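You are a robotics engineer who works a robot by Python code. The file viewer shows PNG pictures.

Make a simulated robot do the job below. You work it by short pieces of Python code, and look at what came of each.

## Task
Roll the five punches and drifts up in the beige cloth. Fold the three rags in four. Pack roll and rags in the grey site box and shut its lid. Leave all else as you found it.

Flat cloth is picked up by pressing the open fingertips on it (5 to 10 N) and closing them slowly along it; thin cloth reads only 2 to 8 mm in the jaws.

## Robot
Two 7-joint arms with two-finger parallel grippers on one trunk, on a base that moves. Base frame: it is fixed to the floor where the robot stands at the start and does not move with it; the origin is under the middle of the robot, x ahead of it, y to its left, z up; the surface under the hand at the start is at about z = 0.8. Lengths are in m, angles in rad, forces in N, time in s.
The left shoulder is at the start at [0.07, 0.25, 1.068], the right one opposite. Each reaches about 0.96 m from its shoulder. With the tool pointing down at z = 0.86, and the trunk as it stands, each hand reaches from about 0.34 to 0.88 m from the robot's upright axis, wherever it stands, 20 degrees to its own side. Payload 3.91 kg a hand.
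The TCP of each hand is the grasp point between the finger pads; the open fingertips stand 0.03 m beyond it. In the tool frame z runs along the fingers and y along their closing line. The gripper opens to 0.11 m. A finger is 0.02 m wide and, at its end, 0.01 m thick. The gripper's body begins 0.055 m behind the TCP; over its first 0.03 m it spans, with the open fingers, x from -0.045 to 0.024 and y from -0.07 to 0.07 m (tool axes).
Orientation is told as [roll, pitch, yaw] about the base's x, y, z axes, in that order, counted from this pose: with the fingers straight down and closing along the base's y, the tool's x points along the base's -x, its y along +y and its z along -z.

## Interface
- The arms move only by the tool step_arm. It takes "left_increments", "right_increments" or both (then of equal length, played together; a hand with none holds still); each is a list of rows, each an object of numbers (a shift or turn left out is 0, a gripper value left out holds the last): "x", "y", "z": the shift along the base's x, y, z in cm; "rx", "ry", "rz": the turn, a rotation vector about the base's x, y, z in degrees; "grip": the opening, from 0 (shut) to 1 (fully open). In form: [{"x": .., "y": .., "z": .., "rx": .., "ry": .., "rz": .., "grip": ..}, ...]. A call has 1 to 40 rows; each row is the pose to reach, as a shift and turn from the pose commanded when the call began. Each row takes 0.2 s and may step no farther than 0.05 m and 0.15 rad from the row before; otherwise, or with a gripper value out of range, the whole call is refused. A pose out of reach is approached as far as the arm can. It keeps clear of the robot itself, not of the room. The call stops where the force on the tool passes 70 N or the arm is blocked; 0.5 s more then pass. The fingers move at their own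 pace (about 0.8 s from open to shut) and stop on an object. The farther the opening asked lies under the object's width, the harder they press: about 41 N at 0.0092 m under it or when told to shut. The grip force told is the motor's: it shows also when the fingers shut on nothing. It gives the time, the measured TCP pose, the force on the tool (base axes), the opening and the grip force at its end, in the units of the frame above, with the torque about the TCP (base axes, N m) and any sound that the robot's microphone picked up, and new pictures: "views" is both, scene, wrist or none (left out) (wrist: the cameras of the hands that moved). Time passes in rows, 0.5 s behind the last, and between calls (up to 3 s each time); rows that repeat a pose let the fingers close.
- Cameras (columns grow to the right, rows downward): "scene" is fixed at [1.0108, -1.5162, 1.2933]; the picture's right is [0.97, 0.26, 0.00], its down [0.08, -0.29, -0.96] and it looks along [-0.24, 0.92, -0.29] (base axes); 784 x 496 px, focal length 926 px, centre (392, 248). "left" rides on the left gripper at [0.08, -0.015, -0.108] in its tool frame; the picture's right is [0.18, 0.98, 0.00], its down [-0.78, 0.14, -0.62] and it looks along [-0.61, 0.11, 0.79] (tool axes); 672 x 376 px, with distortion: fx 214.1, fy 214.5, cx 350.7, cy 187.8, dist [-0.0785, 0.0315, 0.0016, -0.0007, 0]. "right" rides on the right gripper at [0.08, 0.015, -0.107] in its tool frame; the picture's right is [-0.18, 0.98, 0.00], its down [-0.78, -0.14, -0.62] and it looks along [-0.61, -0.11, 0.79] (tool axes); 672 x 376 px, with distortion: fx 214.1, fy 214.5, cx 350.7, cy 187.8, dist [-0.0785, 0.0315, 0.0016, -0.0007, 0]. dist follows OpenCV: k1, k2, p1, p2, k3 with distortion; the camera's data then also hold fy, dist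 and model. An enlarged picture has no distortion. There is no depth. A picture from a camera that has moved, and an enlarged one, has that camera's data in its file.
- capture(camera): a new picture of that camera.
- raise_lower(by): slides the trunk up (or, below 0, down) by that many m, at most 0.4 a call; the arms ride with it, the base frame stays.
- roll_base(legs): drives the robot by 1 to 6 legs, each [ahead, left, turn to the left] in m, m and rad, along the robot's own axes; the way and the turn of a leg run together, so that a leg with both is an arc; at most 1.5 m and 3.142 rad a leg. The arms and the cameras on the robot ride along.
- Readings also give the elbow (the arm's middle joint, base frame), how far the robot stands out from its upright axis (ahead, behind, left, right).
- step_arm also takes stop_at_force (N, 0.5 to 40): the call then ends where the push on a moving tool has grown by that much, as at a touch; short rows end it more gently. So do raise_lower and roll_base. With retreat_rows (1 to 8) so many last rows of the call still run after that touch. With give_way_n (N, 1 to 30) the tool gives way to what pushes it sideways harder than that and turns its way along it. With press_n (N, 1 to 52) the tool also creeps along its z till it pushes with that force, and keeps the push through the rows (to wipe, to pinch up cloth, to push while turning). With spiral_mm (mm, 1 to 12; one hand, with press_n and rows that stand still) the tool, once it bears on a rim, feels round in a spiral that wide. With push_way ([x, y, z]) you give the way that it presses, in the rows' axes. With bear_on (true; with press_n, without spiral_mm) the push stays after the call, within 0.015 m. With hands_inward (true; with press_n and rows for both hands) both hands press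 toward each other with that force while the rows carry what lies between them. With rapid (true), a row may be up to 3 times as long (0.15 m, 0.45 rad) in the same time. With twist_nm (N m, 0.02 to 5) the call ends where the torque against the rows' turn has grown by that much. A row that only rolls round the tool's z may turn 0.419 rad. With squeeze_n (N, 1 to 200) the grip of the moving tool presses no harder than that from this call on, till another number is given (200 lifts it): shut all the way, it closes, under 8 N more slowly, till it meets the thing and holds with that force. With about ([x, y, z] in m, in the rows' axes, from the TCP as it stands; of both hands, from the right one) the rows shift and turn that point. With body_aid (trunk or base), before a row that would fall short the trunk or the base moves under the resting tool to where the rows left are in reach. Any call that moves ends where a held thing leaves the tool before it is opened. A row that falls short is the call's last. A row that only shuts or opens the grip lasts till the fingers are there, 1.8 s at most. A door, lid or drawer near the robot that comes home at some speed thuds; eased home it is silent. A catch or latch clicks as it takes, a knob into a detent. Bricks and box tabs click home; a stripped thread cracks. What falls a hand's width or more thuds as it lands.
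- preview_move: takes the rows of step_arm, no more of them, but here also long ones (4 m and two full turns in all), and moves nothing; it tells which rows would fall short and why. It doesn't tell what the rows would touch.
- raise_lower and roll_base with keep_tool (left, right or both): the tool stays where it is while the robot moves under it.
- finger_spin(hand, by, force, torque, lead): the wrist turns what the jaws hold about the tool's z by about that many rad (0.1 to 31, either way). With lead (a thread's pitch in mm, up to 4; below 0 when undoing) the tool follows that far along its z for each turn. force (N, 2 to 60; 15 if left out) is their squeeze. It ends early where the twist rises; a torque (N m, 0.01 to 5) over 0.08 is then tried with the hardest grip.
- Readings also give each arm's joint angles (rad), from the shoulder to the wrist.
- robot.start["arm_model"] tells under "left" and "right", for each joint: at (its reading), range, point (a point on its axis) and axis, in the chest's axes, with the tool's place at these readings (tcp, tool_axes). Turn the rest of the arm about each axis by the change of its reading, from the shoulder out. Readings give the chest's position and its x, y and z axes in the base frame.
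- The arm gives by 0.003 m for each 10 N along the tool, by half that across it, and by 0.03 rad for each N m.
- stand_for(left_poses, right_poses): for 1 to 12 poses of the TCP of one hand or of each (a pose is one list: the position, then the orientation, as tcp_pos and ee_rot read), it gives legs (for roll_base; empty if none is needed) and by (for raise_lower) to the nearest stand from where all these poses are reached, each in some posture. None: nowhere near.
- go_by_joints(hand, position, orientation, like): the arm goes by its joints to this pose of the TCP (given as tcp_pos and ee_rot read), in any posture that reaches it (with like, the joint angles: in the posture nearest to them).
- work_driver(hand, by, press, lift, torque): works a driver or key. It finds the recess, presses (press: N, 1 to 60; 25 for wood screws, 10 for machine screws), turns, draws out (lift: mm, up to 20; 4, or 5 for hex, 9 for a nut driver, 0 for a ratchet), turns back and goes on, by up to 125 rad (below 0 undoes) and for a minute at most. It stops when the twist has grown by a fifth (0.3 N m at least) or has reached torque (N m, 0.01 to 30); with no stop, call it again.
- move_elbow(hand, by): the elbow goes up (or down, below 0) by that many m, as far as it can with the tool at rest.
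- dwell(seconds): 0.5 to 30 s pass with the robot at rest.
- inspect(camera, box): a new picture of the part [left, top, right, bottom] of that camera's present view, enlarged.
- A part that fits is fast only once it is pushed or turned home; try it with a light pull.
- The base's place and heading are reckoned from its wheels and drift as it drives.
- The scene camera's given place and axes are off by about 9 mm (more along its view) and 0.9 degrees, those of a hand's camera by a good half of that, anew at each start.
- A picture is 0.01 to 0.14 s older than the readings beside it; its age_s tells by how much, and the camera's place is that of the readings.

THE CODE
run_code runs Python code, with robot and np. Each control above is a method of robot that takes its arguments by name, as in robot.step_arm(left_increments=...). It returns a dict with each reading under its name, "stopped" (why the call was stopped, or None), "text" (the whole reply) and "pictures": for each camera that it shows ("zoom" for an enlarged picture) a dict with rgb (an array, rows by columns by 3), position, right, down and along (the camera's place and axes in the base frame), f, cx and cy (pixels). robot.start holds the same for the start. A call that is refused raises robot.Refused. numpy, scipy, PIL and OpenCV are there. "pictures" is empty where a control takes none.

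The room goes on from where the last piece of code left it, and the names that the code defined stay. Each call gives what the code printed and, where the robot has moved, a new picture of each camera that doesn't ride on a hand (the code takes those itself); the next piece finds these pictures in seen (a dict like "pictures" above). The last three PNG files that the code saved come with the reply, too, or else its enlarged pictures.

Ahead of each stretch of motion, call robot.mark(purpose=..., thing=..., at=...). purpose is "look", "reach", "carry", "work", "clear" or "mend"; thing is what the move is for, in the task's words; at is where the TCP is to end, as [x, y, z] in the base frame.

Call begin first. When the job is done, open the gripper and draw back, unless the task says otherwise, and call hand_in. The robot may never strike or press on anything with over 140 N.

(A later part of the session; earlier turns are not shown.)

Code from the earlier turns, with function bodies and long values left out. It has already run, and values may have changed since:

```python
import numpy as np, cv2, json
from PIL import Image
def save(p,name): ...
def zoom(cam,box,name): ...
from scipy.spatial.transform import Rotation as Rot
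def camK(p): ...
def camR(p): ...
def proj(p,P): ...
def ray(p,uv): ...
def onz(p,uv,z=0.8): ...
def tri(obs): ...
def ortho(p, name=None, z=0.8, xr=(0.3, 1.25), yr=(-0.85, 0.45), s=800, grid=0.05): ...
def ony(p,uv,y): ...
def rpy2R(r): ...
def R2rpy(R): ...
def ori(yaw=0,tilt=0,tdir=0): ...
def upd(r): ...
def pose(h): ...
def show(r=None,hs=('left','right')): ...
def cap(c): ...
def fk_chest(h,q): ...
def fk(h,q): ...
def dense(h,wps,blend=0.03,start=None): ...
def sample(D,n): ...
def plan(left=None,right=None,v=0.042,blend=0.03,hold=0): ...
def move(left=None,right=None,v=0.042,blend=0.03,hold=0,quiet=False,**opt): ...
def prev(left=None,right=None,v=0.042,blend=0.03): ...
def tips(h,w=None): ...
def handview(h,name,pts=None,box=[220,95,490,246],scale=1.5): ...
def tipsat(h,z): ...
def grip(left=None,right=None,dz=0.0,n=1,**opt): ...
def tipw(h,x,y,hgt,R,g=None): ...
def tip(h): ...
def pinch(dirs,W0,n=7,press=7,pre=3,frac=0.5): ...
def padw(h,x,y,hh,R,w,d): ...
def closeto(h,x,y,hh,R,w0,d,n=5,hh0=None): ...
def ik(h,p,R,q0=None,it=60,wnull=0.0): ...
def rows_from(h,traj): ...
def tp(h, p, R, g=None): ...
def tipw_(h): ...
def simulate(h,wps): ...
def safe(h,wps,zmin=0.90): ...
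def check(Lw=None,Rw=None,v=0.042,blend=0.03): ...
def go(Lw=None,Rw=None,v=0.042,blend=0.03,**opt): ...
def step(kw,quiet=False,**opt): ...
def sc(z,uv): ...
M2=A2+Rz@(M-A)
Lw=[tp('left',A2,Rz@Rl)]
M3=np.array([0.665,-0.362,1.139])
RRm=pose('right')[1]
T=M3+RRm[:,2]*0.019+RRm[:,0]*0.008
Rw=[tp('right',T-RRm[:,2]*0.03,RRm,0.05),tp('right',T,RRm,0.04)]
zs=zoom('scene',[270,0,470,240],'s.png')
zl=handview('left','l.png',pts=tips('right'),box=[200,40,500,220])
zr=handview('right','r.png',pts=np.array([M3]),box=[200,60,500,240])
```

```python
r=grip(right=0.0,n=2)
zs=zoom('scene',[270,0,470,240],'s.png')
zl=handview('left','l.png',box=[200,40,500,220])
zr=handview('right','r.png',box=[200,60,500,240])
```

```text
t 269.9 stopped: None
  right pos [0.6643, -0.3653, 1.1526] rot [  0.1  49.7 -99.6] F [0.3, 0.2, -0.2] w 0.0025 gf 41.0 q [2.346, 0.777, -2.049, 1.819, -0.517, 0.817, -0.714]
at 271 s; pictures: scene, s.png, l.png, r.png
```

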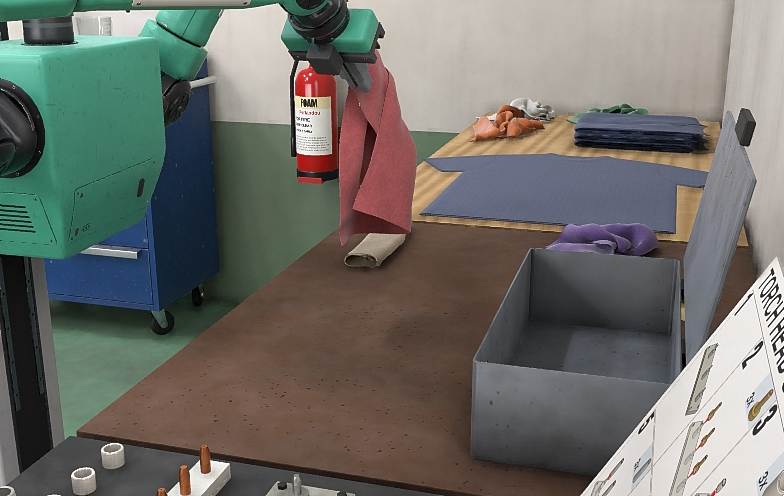

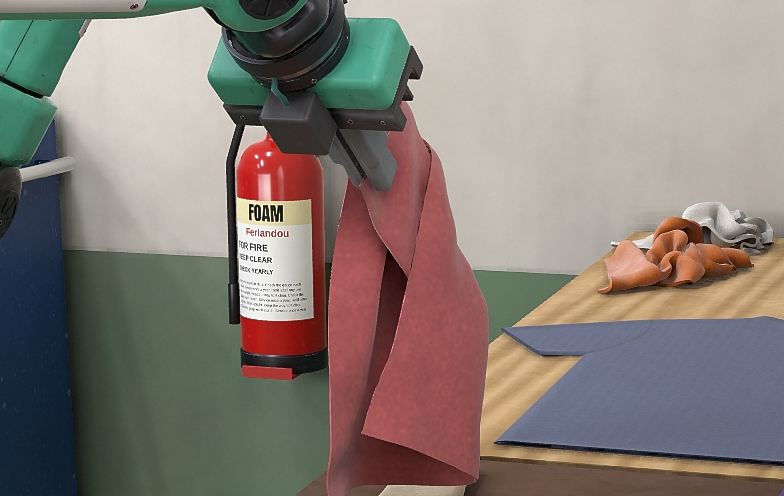

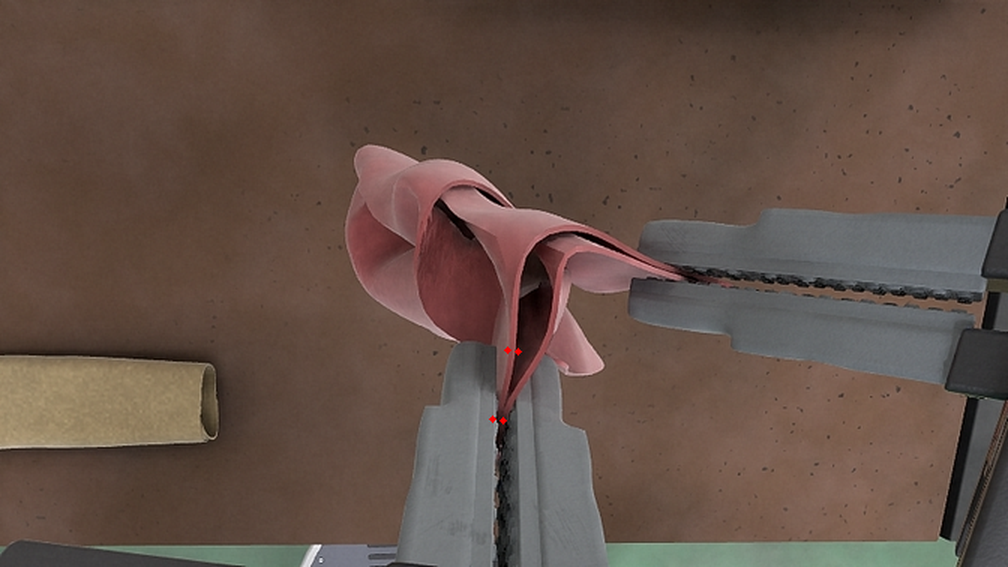

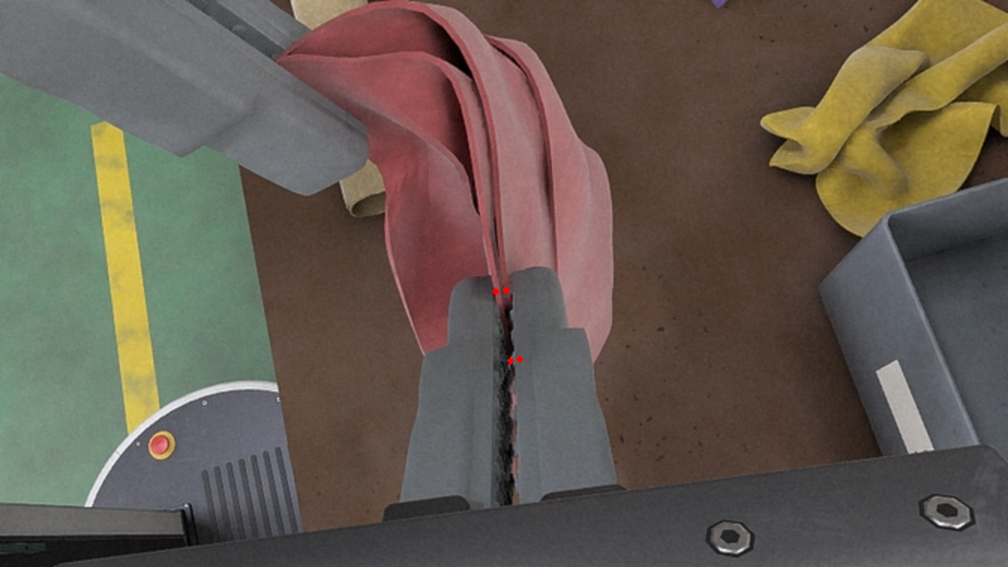

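```python
RL=ori(90,30,-90); RR=ori(-90,30,90)
def two(x,y,z,d=0.098,RL_=None,RR_=None):
    return tp('left',[x,y+d/2,z],RL if RL_ is None else RL_),tp('right',[x,y-d/2,z],RR if RR_ is None else RR_)
for yc in(-0.58,-0.52):
    pts=[(0.62,-0.42,1.16),(0.52,yc,1.14),(0.60,yc,1.02),(0.79,yc,0.95),(0.66,yc,0.82)]
    W=[two(*p) for p in pts]
    Lw=[w[0] for w in W]; Rw=[w[1] for w in W]
    print(yc,check(Lw,Rw), safe('left',Lw), safe('right',Rw))
```

```text
-0.58 True (True, np.float64(1.135), array([ 1.75, -0.12, -1.97,  1.32, -1.11,  0.71, -0.32]), 0.0001) (True, np.float64(1.146), array([ 2.05,  1.13, -2.38,  1.7 , -0.85,  1.01, -1.37]), 0.0)
-0.52 True (True, np.float64(1.143), array([ 1.76,  0.03, -1.98,  1.48, -1.16,  0.69, -0.31]), 0.0001) (True, np.float64(1.156), array([ 2.03,  1.04, -2.36,  1.78, -0.87,  0.92, -1.24]), 0.0)
at 272 s; pictures: scene
```

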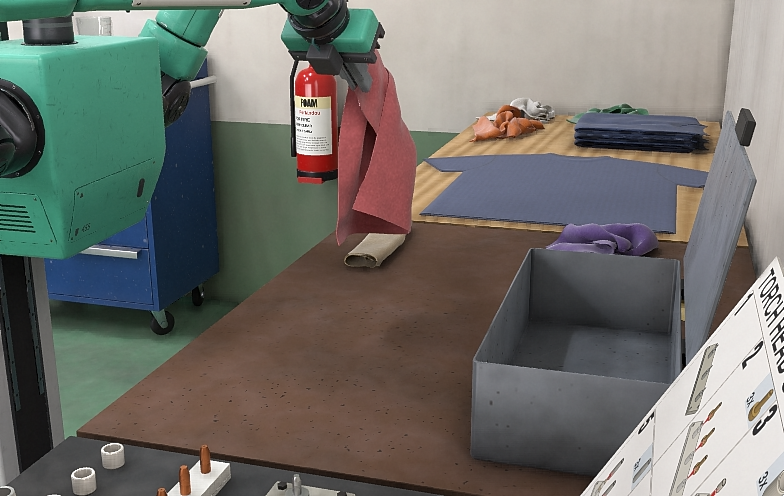

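```python
l,r_=two(0.55,-0.58,1.14,0.098)
robot.mark(purpose='work',thing='pink rag',at=[float(v) for v in l[0]])
r=go([l],[r_],v=0.035)
print(tipw_('left'),tipw_('right'))
zs=zoom('scene',[130,0,530,330],'s.png')
zl=handview('left','l.png',box=[170,20,540,230])
zr=handview('right','r.png',box=[170,20,540,230])
```

```text
t 275.8 stopped: None
  left pos [0.5494, -0.5189, 1.1648] rot [ 0.3 30.7 90.4] F [-0.3, -9.0, -0.1] w 0.0025 gf 41.0 q [2.189, -0.031, -1.585, 1.452, -0.909, 1.073, -0.084]
  right pos [0.5491, -0.6417, 1.1655] rot [ -0.1  30.6 -90.1] F [0.4, 10.1, 0.4] w 0.0025 gf 41.3 q [2.574, 1.288, -2.044, 1.833, -0.733, 1.665, -0.895]
[ 0.5494 -0.5342  1.139 ] [ 0.5491 -0.6264  1.1397]
at 277 s; pictures: scene, s.png, l.png, r.png
```

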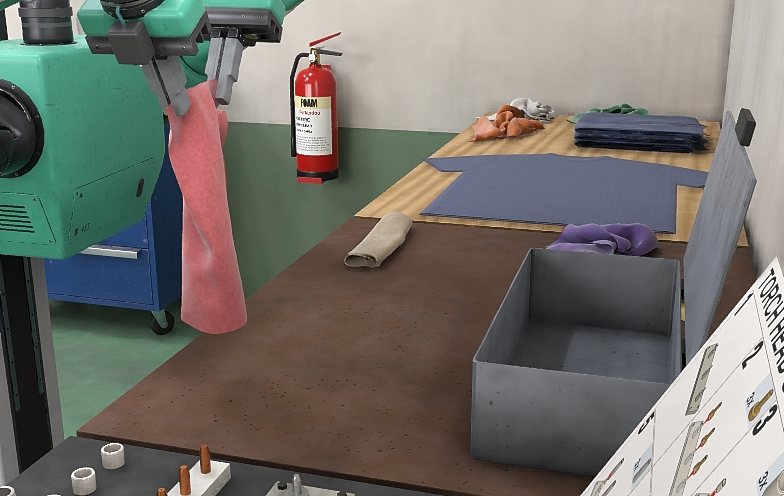

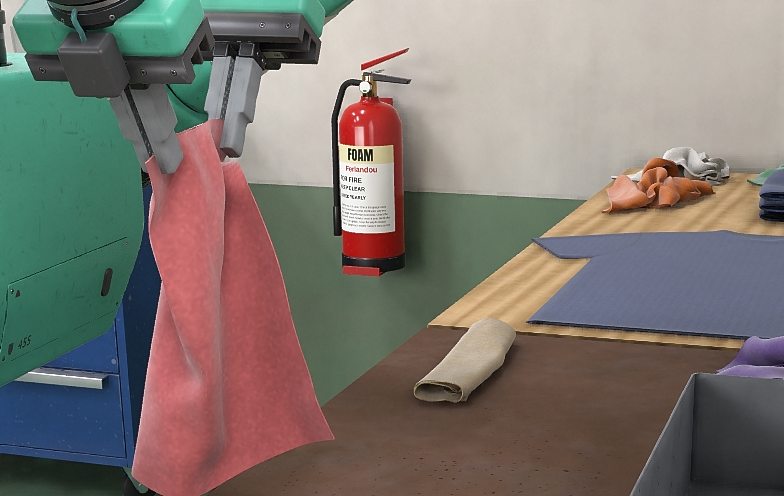

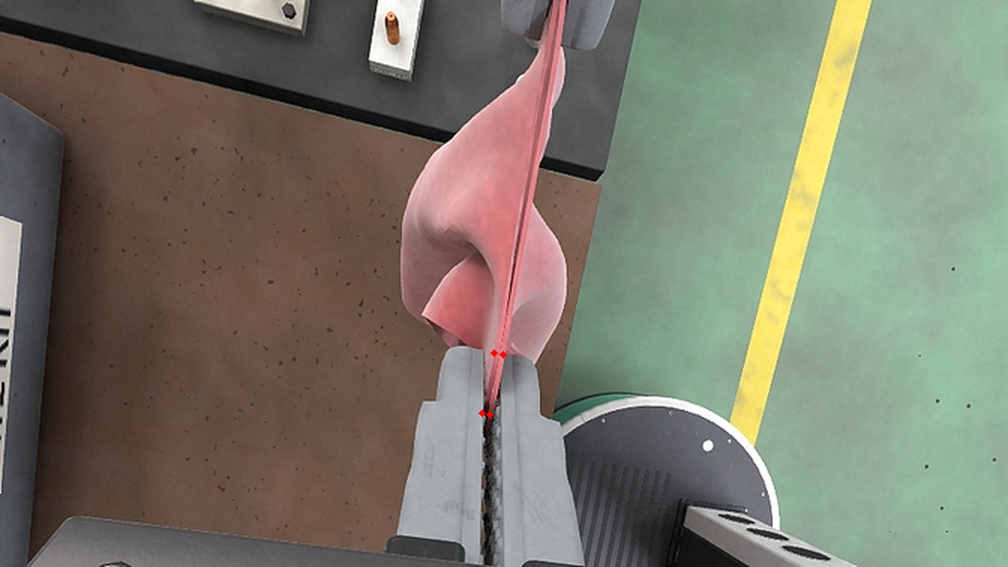

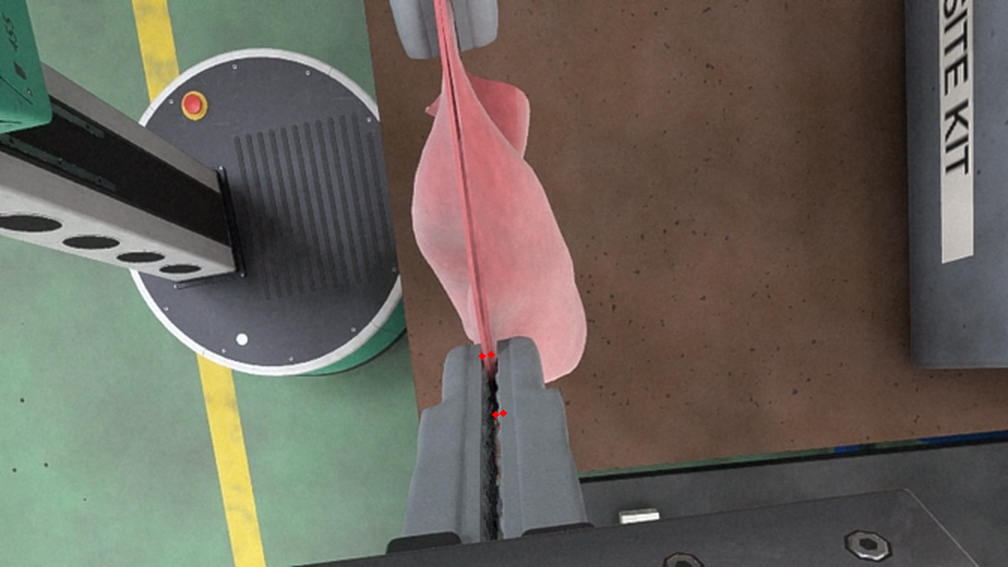

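```python
zs=zoom('scene',[130,50,330,350],'s.png')
zs2=zoom('scene',[160,60,260,160],'s2.png')
zr=handview('right','r.png',box=[250,0,450,140])
```

```text
at 279 s; pictures: s.png, s2.png, r.png
```

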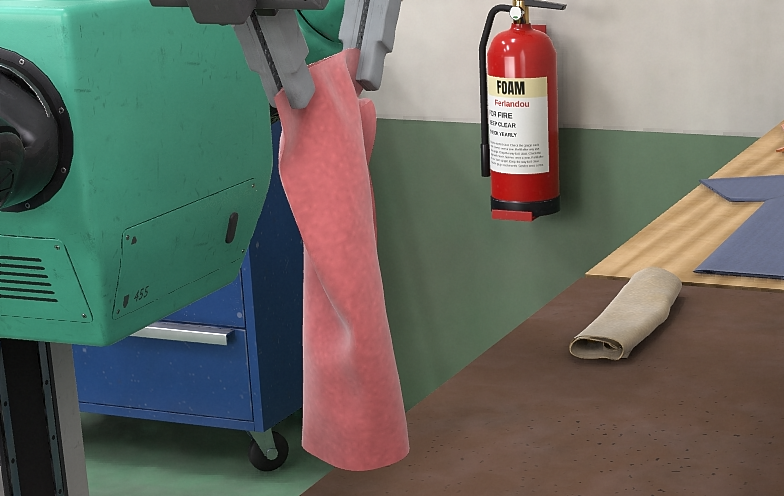

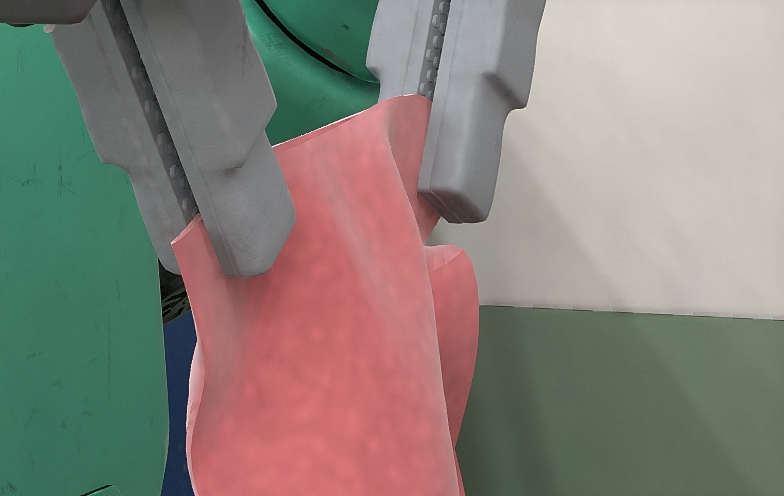

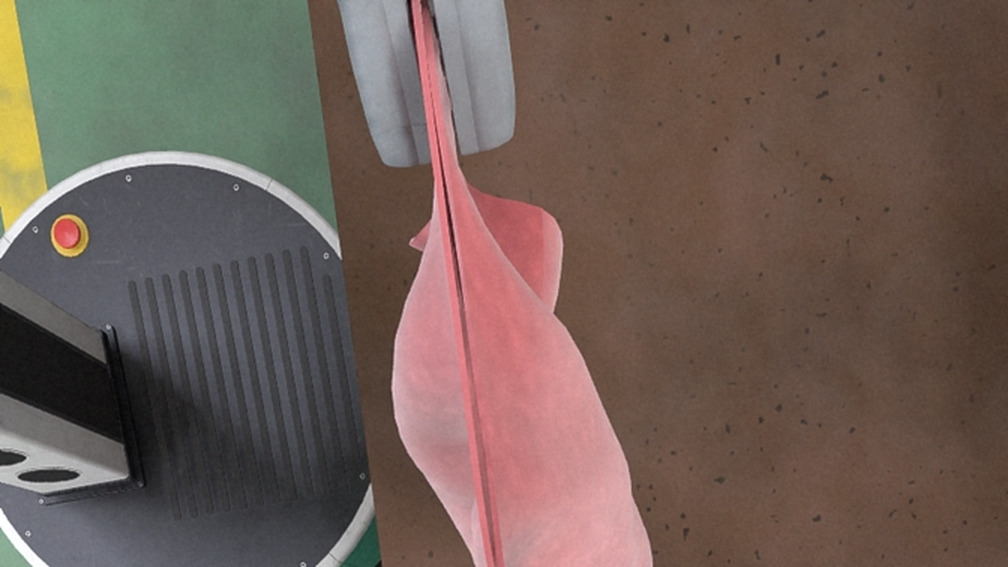

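```python
ims=[]
for k in range(4):
    z=robot.inspect(camera='scene',box=[120,60,320,360])['pictures']['zoom']; ims.append(z['rgb'][:,200:560])
Image.fromarray(np.hstack(ims)).save('s.png')
pl=cap('left'); Image.fromarray(pl['rgb']).resize((1344,752),Image.LANCZOS).save('l.png')
```

```text
at 279 s; pictures: s.png, l.png
```

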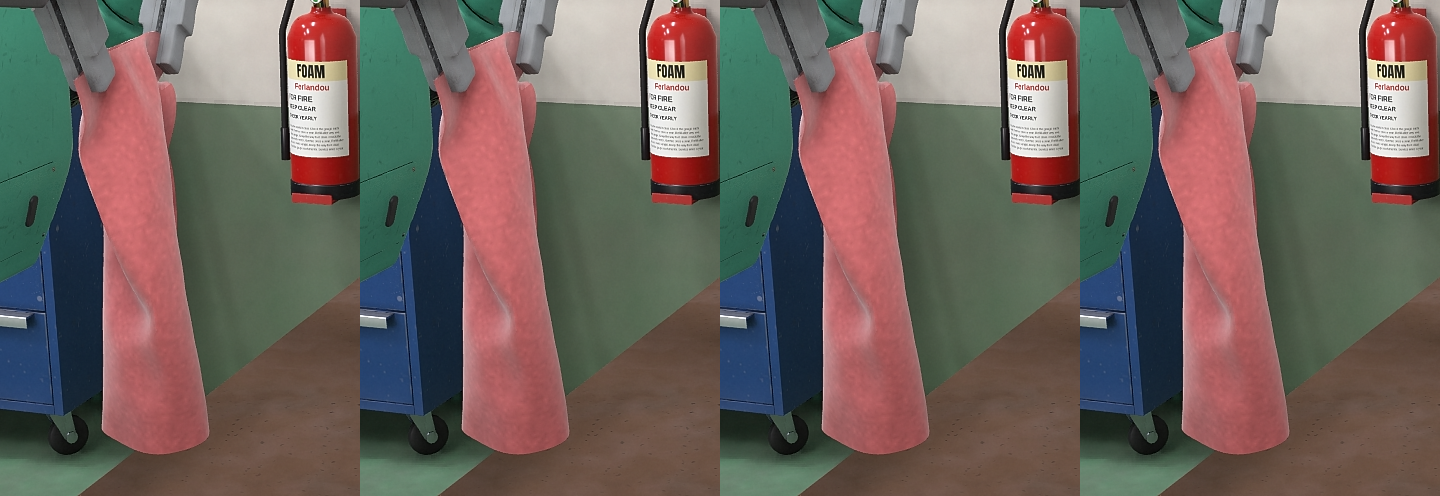

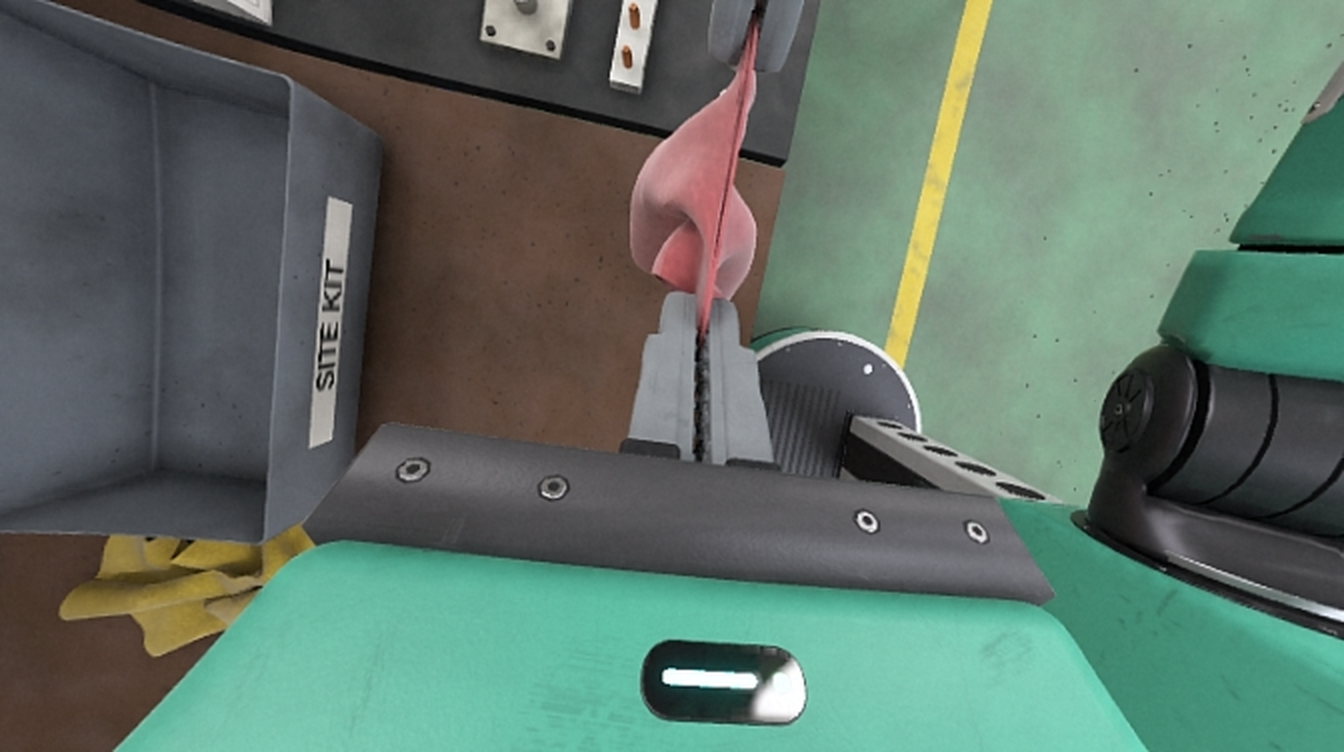

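```python
RL=ori(90,22,-90); RR=ori(-90,32,90)
pts=[(0.49,-0.585,1.10),(0.63,-0.585,0.965),(0.785,-0.585,0.925)]
W=[two(*p,d=0.086) for p in pts]
Lw=[w[0] for w in W]; Rw=[w[1] for w in W]
robot.mark(purpose='work',thing='pink rag',at=[float(v) for v in Lw[-1][0]])
r=go(Lw,Rw,v=0.022)
print(tipw_('left'),tipw_('right'))
zs=zoom('scene',[230,210,530,450],'s.png')
pl=cap('left'); Image.fromarray(pl['rgb']).resize((1344,752),Image.LANCZOS).save('l.png')
pr=cap('right'); Image.fromarray(pr['rgb']).resize((1344,752),Image.LANCZOS).save('r.png')
```

```text
t 283.3 stopped: None
  left pos [0.785, -0.5279, 0.9536] rot [ 0.  21.7 90.2] F [0.0, 0.7, 0.3] w 0.0025 gf 41.3 q [1.756, -0.344, -1.813, 0.593, -0.984, 1.246, -0.695]
  right pos [0.785, -0.6459, 0.9501] rot [  0.2  31.5 -90. ] F [0.0, 0.7, -0.2] w 0.0025 gf 41.0 q [1.957, 0.899, -2.11, 1.255, -0.726, 1.306, -1.414]
[ 0.785  -0.539   0.9257] [ 0.7851 -0.6302  0.9245]
at 283 s; pictures: scene, s.png, l.png, r.png
```

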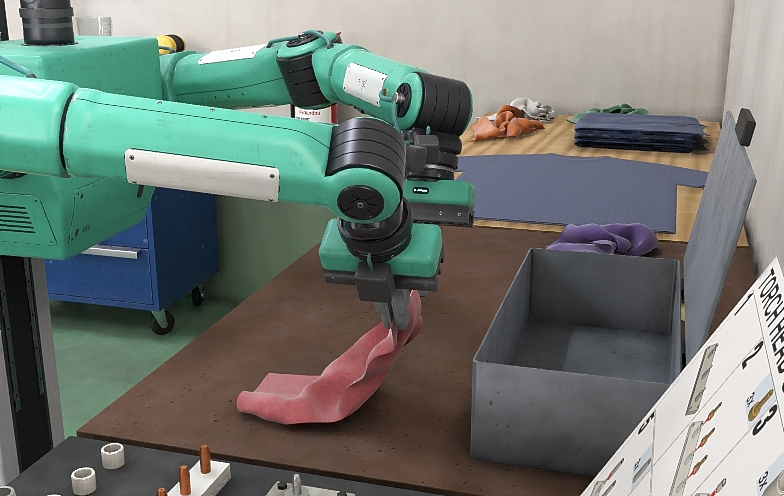

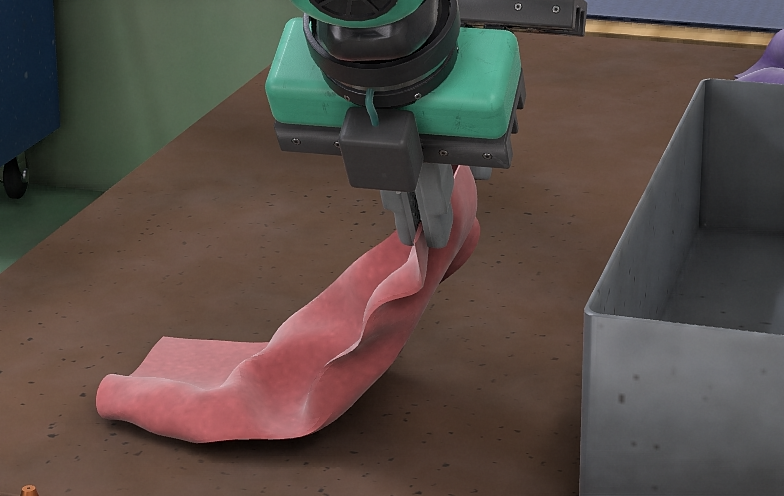

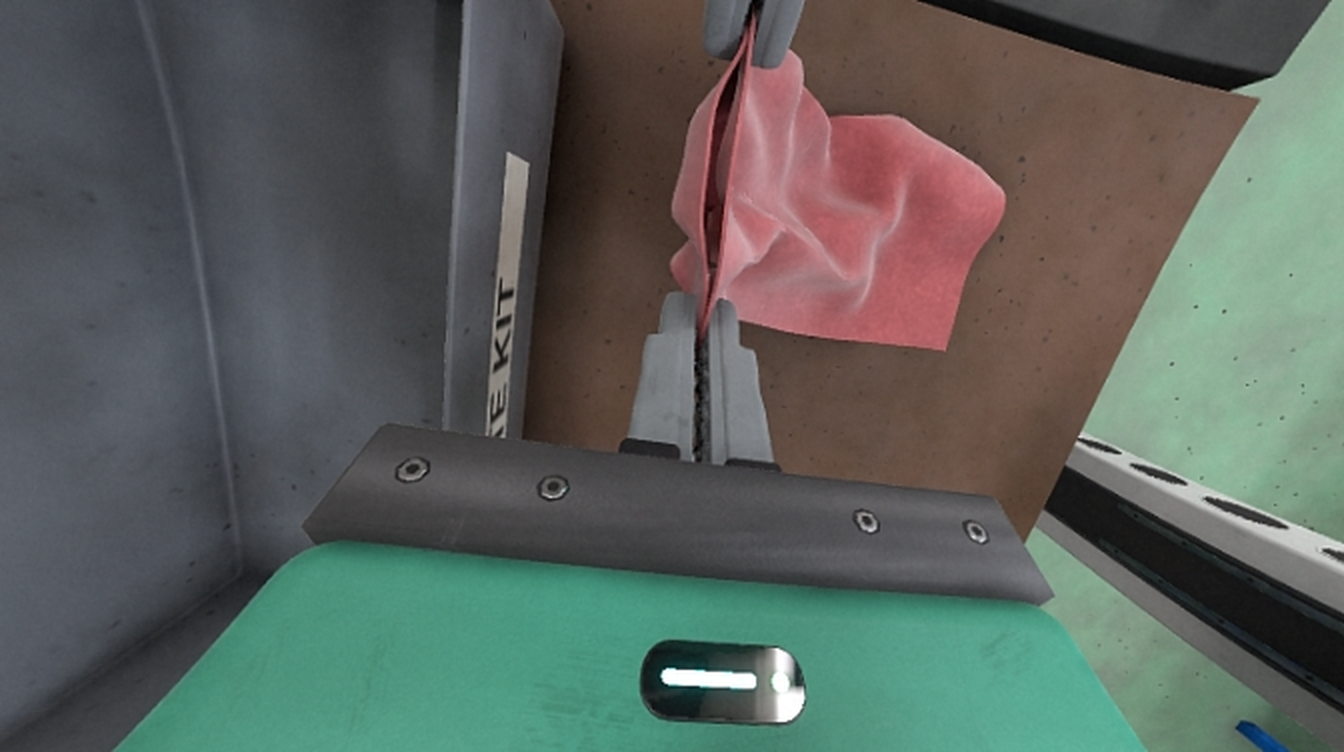

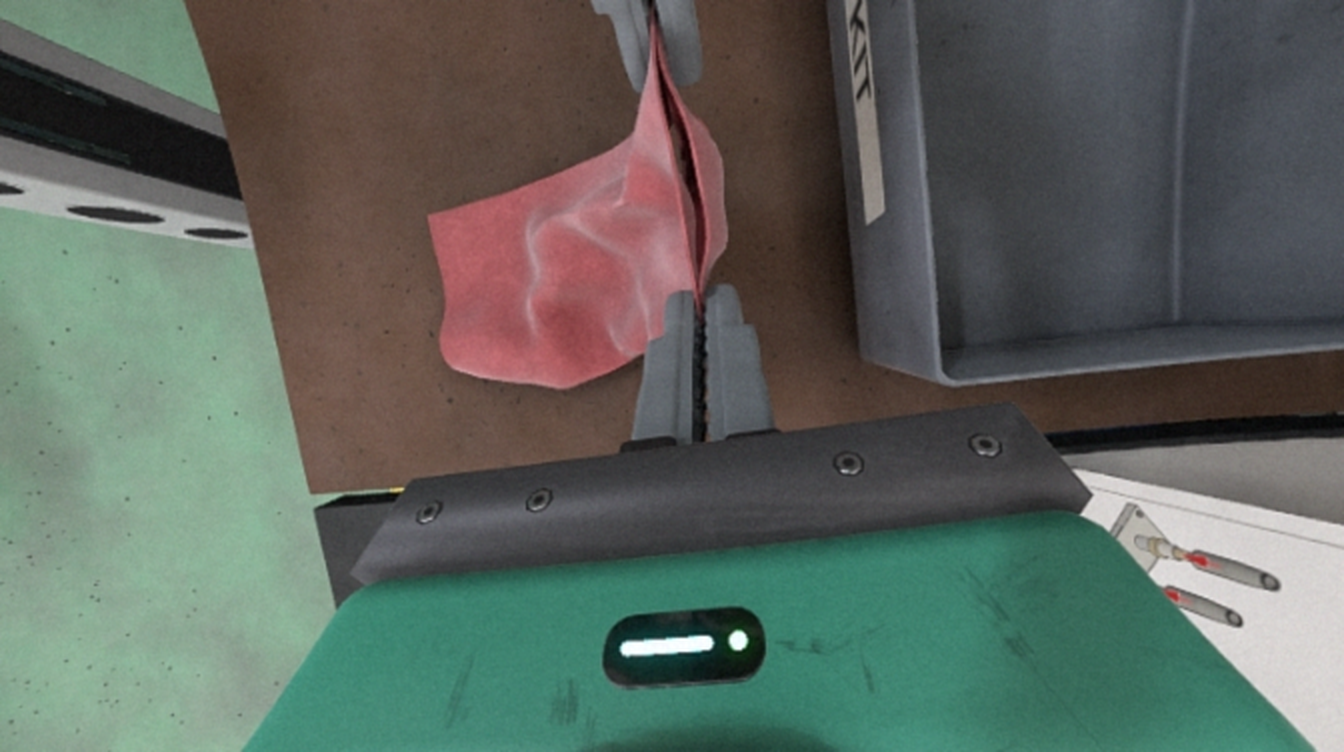

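```python
zl=robot.inspect(camera='left',box=[320,15,520,190])['pictures']['zoom']; Image.fromarray(zl['rgb']).resize((int(zl['rgb'].shape[1]*1.8),int(zl['rgb'].shape[0]*1.8)),Image.LANCZOS).save('l.png')
zr=robot.inspect(camera='right',box=[200,30,400,205])['pictures']['zoom']; Image.fromarray(zr['rgb']).resize((int(zr['rgb'].shape[1]*1.8),int(zr['rgb'].shape[0]*1.8)),Image.LANCZOS).save('r.png')
a=ortho(pl,None,0.805,(0.5,0.85),(-0.75,-0.42),s=1800); b=ortho(pr,None,0.805,(0.5,0.85),(-0.75,-0.42),s=1800)
Image.fromarray(np.hstack([a,b])).save('o.png')
```

```text
at 283 s; pictures: l.png, r.png, o.png
```

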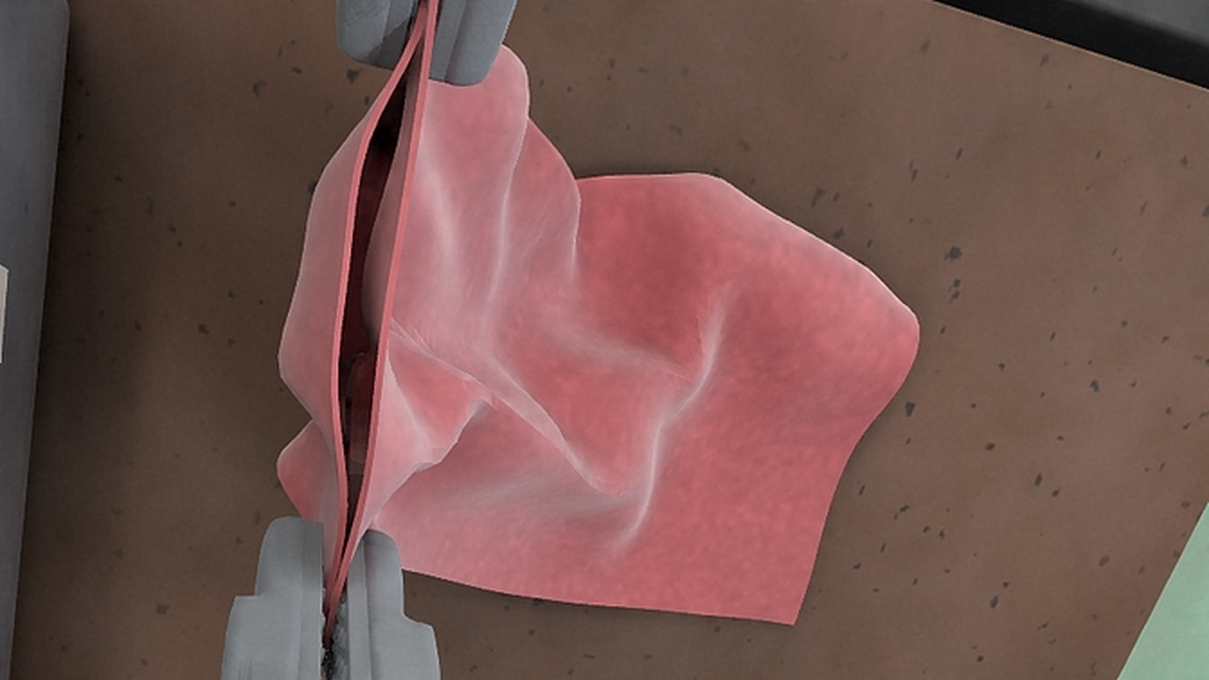

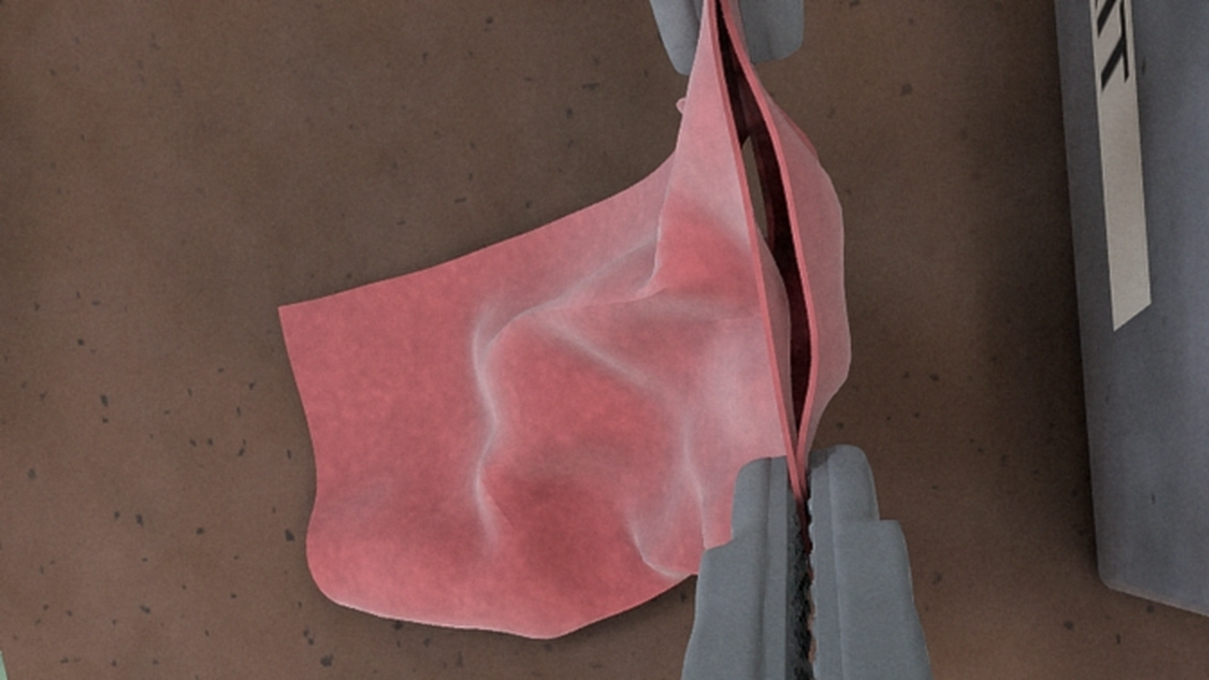

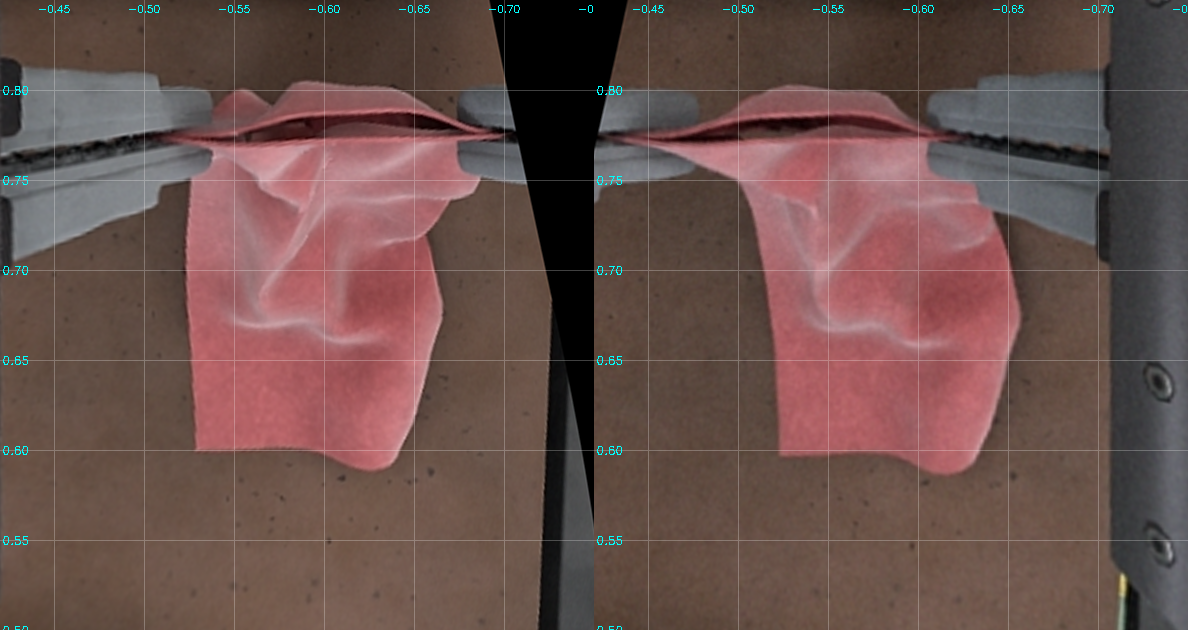

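```python
def exitwp(h,e,R,d):  # waypoint from the point where the top edge leaves the pad
    t=np.array(e)+R[:,2]*d-R[:,0]*0.01
    return tp(h,t,R)
def two2(x,y,z,tl,tr,D=0.0915,psi=0,lean=0):
    Z=Rot.from_euler('z',psi,degrees=True).as_matrix()@Rot.from_euler('y',lean,degrees=True).as_matrix()
    c=np.array([x,y,z]); u=Z@np.array([0,1,0.])
    return exitwp('left',c+u*D/2,Z@ori(90,tl,-90),0.022),exitwp('right',c-u*D/2,Z@ori(-90,tr,90),0.015)
for tl,tr in[(10,30),(5,35),(0,35),(0,40),(0,45),(-5,45),(-10,50),(-10,55),(-13,60)]:
    l,r_=two2(0.66,-0.585,1.13,tl,tr)
    t=robot.preview_move(**plan([l],[r_]))['text']; print(tl,tr,'every row' in t, t[:150] if 'every row' not in t else '')
```

```text
10 30 True 
5 35 False left hand would fall short: row 7 (row 7: the arm would meet the robot's body; short by 0.006 m and 0.0 rad; the last pose is in reach with the trunk 
0 35 False left hand would fall short: row 5, 6, 7 (row 5: the arm would meet the robot's body; short by 0.008 m and 0.017 rad; the last pose is in reach with th
0 40 False left hand would fall short: row 5, 6, 7 (row 5: the arm would meet the robot's body; short by 0.008 m and 0.017 rad; the last pose is in reach with th
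0 45 False left hand would fall short: row 5, 6, 7 (row 5: the arm would meet the robot's body; short by 0.008 m and 0.017 rad; the last pose is in reach with th
-5 45 False left hand would fall short: row 4, 5, 6, 7 (row 4: joint 2 at its end (1 is at the shoulder); short by 0.009 m and 0.017 rad; the last pose is in reac
-10 50 False left hand would fall short: row 3, 4, 5, 6, 7 (row 3: joint 2 at its end (1 is at the shoulder); short by 0.004 m and 0.017 rad; no clear posture reac
-10 55 False left hand would fall short: row 3, 4, 5, 6, 7 (row 3: joint 2 at its end (1 is at the shoulder); short by 0.004 m and 0.017 rad; no clear posture reac
-13 60 False left hand would fall short: row 3, 4, 5, 6, 7 (row 3: joint 2 at its end (1 is at the shoulder); short by 0.018 m and 0.052 rad; no clear posture reac
at 283 s; pictures: scene
```

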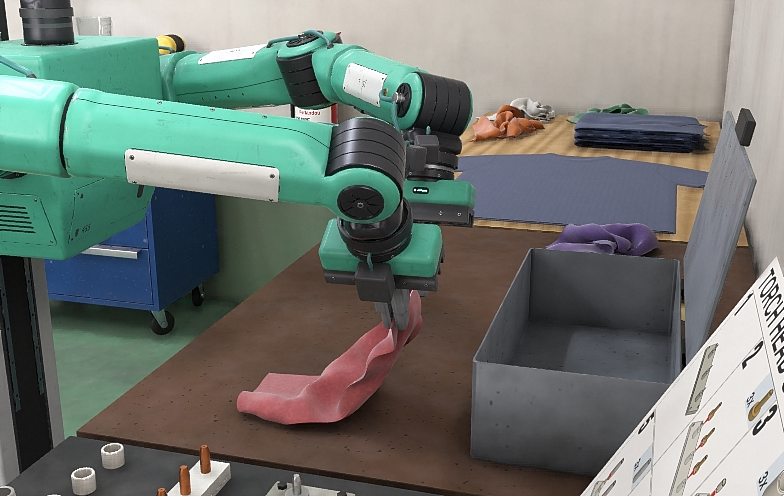

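```python
for y,psi in[(-0.45,0),(-0.45,-25),(-0.52,-25)]:
  for tl,tr in[(5,30),(0,30),(0,35),(0,40),(-5,40),(-5,45),(-10,45),(-10,50),(-13,55)]:
    l,r_=two2(0.64,y,1.13,tl,tr,psi=psi)
    t=robot.preview_move(**plan([l],[r_]))['text']; print(y,psi,tl,tr,'every row' in t, t[:130] if 'every row' not in t else '')
```

```text
-0.45 0 5 30 True 
-0.45 0 0 30 True 
-0.45 0 0 35 True 
-0.45 0 0 40 True 
-0.45 0 -5 40 True 
-0.45 0 -5 45 True 
-0.45 0 -10 45 True 
-0.45 0 -10 50 True 
-0.45 0 -13 55 True 
-0.45 -25 5 30 True 
-0.45 -25 0 30 True 
-0.45 -25 0 35 True 
-0.45 -25 0 40 True 
-0.45 -25 -5 40 True 
-0.45 -25 -5 45 True 
-0.45 -25 -10 45 True 
-0.45 -25 -10 50 True 
-0.45 -25 -13 55 True 
-0.52 -25 5 30 True 
-0.52 -25 0 30 True 
-0.52 -25 0 35 True 
-0.52 -25 0 40 True 
-0.52 -25 -5 40 True 
-0.52 -25 -5 45 True 
-0.52 -25 -10 45 True 
-0.52 -25 -10 50 True 
-0.52 -25 -13 55 True
at 283 s; pictures: scene
```

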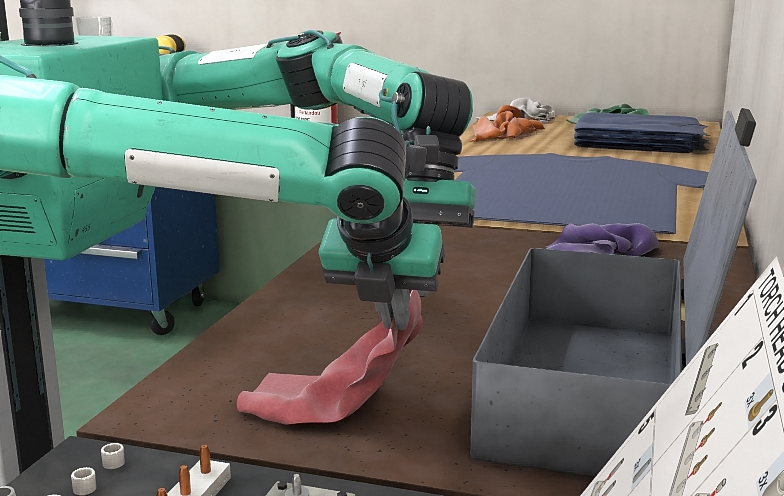

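```python
l1,r1=two2(0.70,-0.55,1.05,12,38,psi=-10)
l2,r2=two2(0.60,-0.50,1.14,2,46,psi=-25)
robot.mark(purpose='mend',thing='pink rag',at=[float(v) for v in l2[0]])
r=go([l2],[r2],v=0.022)
print(tipw_('left'),tipw_('right'))
```

```text
t 287.1 stopped: None
  left pos [0.6238, -0.4504, 1.1485] rot [ 0.3  1.9 64.7] F [-1.4, -2.9, 0.8] w 0.0025 gf 41.3 q [2.183, -0.143, -1.684, 1.131, -0.915, 1.632, -0.744]
  right pos [0.574, -0.5568, 1.1435] rot [   0.1   46.1 -114.9] F [1.9, 3.4, -1.0] w 0.0025 gf 41.1 q [2.562, 1.332, -2.075, 2.077, -0.848, 1.122, -0.414]
[ 0.6232 -0.4512  1.1185] [ 0.5832 -0.5372  1.1227]
at 287 s; pictures: scene
```

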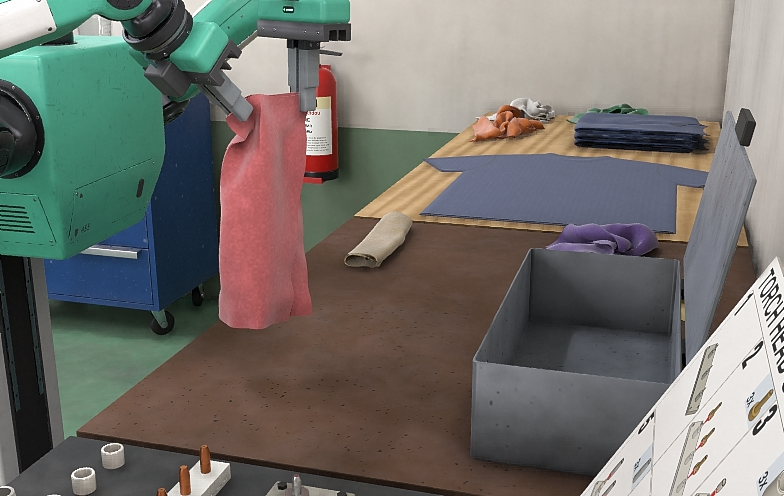

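```python
zs=zoom('scene',[150,20,450,340],'s.png')
zl=handview('left','l.png',box=[200,30,500,230])
zr=handview('right','r.png',box=[200,20,500,230])
```

```text
at 289 s; pictures: s.png, l.png, r.png
```

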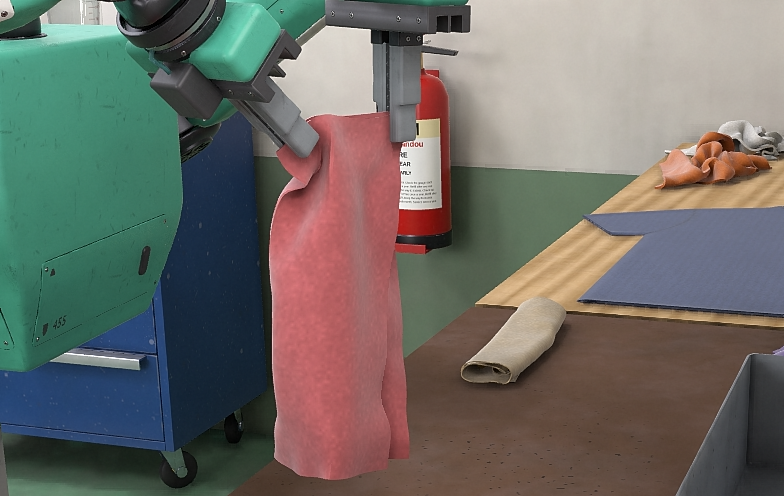

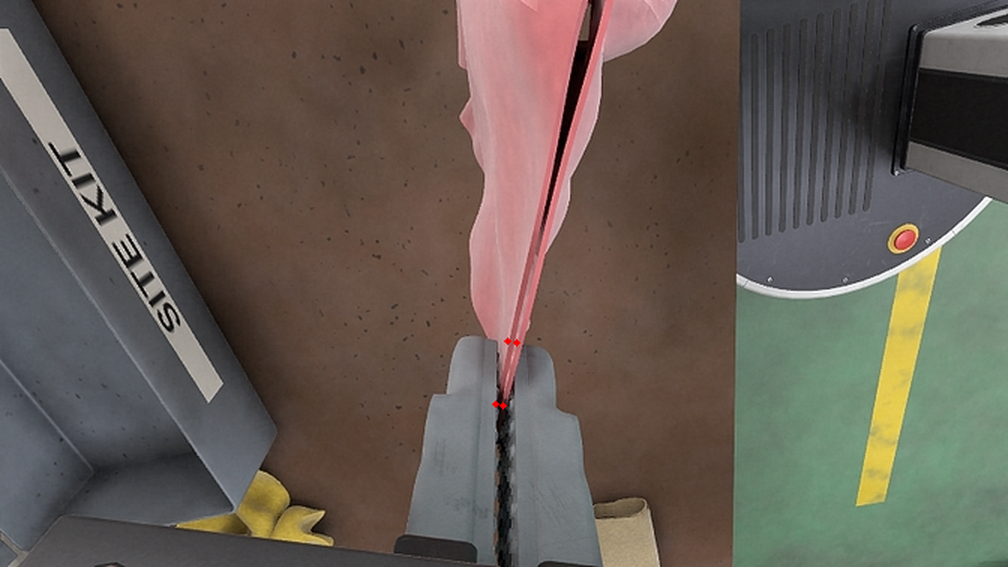

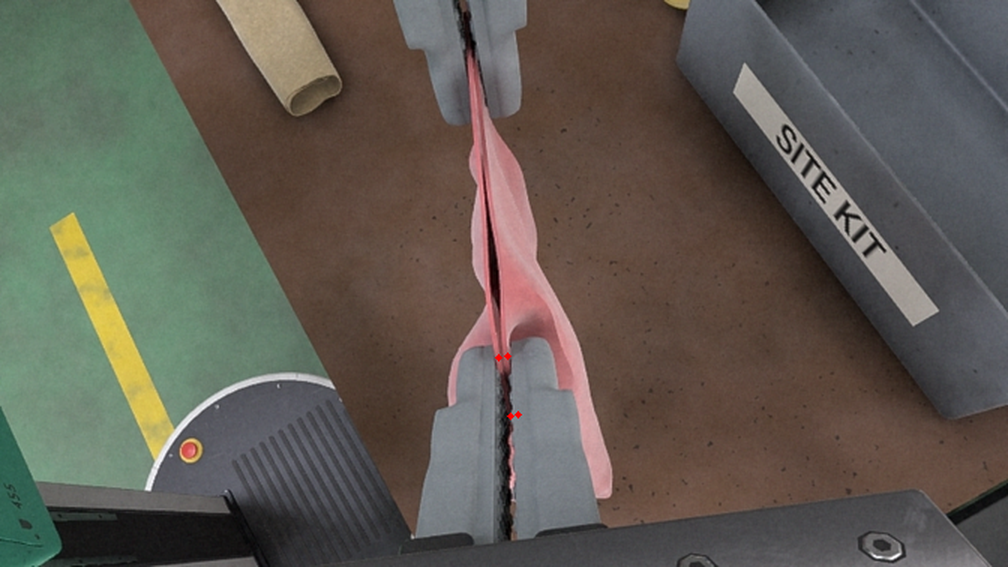

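```python
z1=zoom('scene',[205,230,335,340],'s.png')
z2=zoom('scene',[225,85,355,215],'s2.png')
zl=handview('left','l.png',box=[280,0,440,130])
```

```text
at 289 s; pictures: s.png, s2.png, l.png
```

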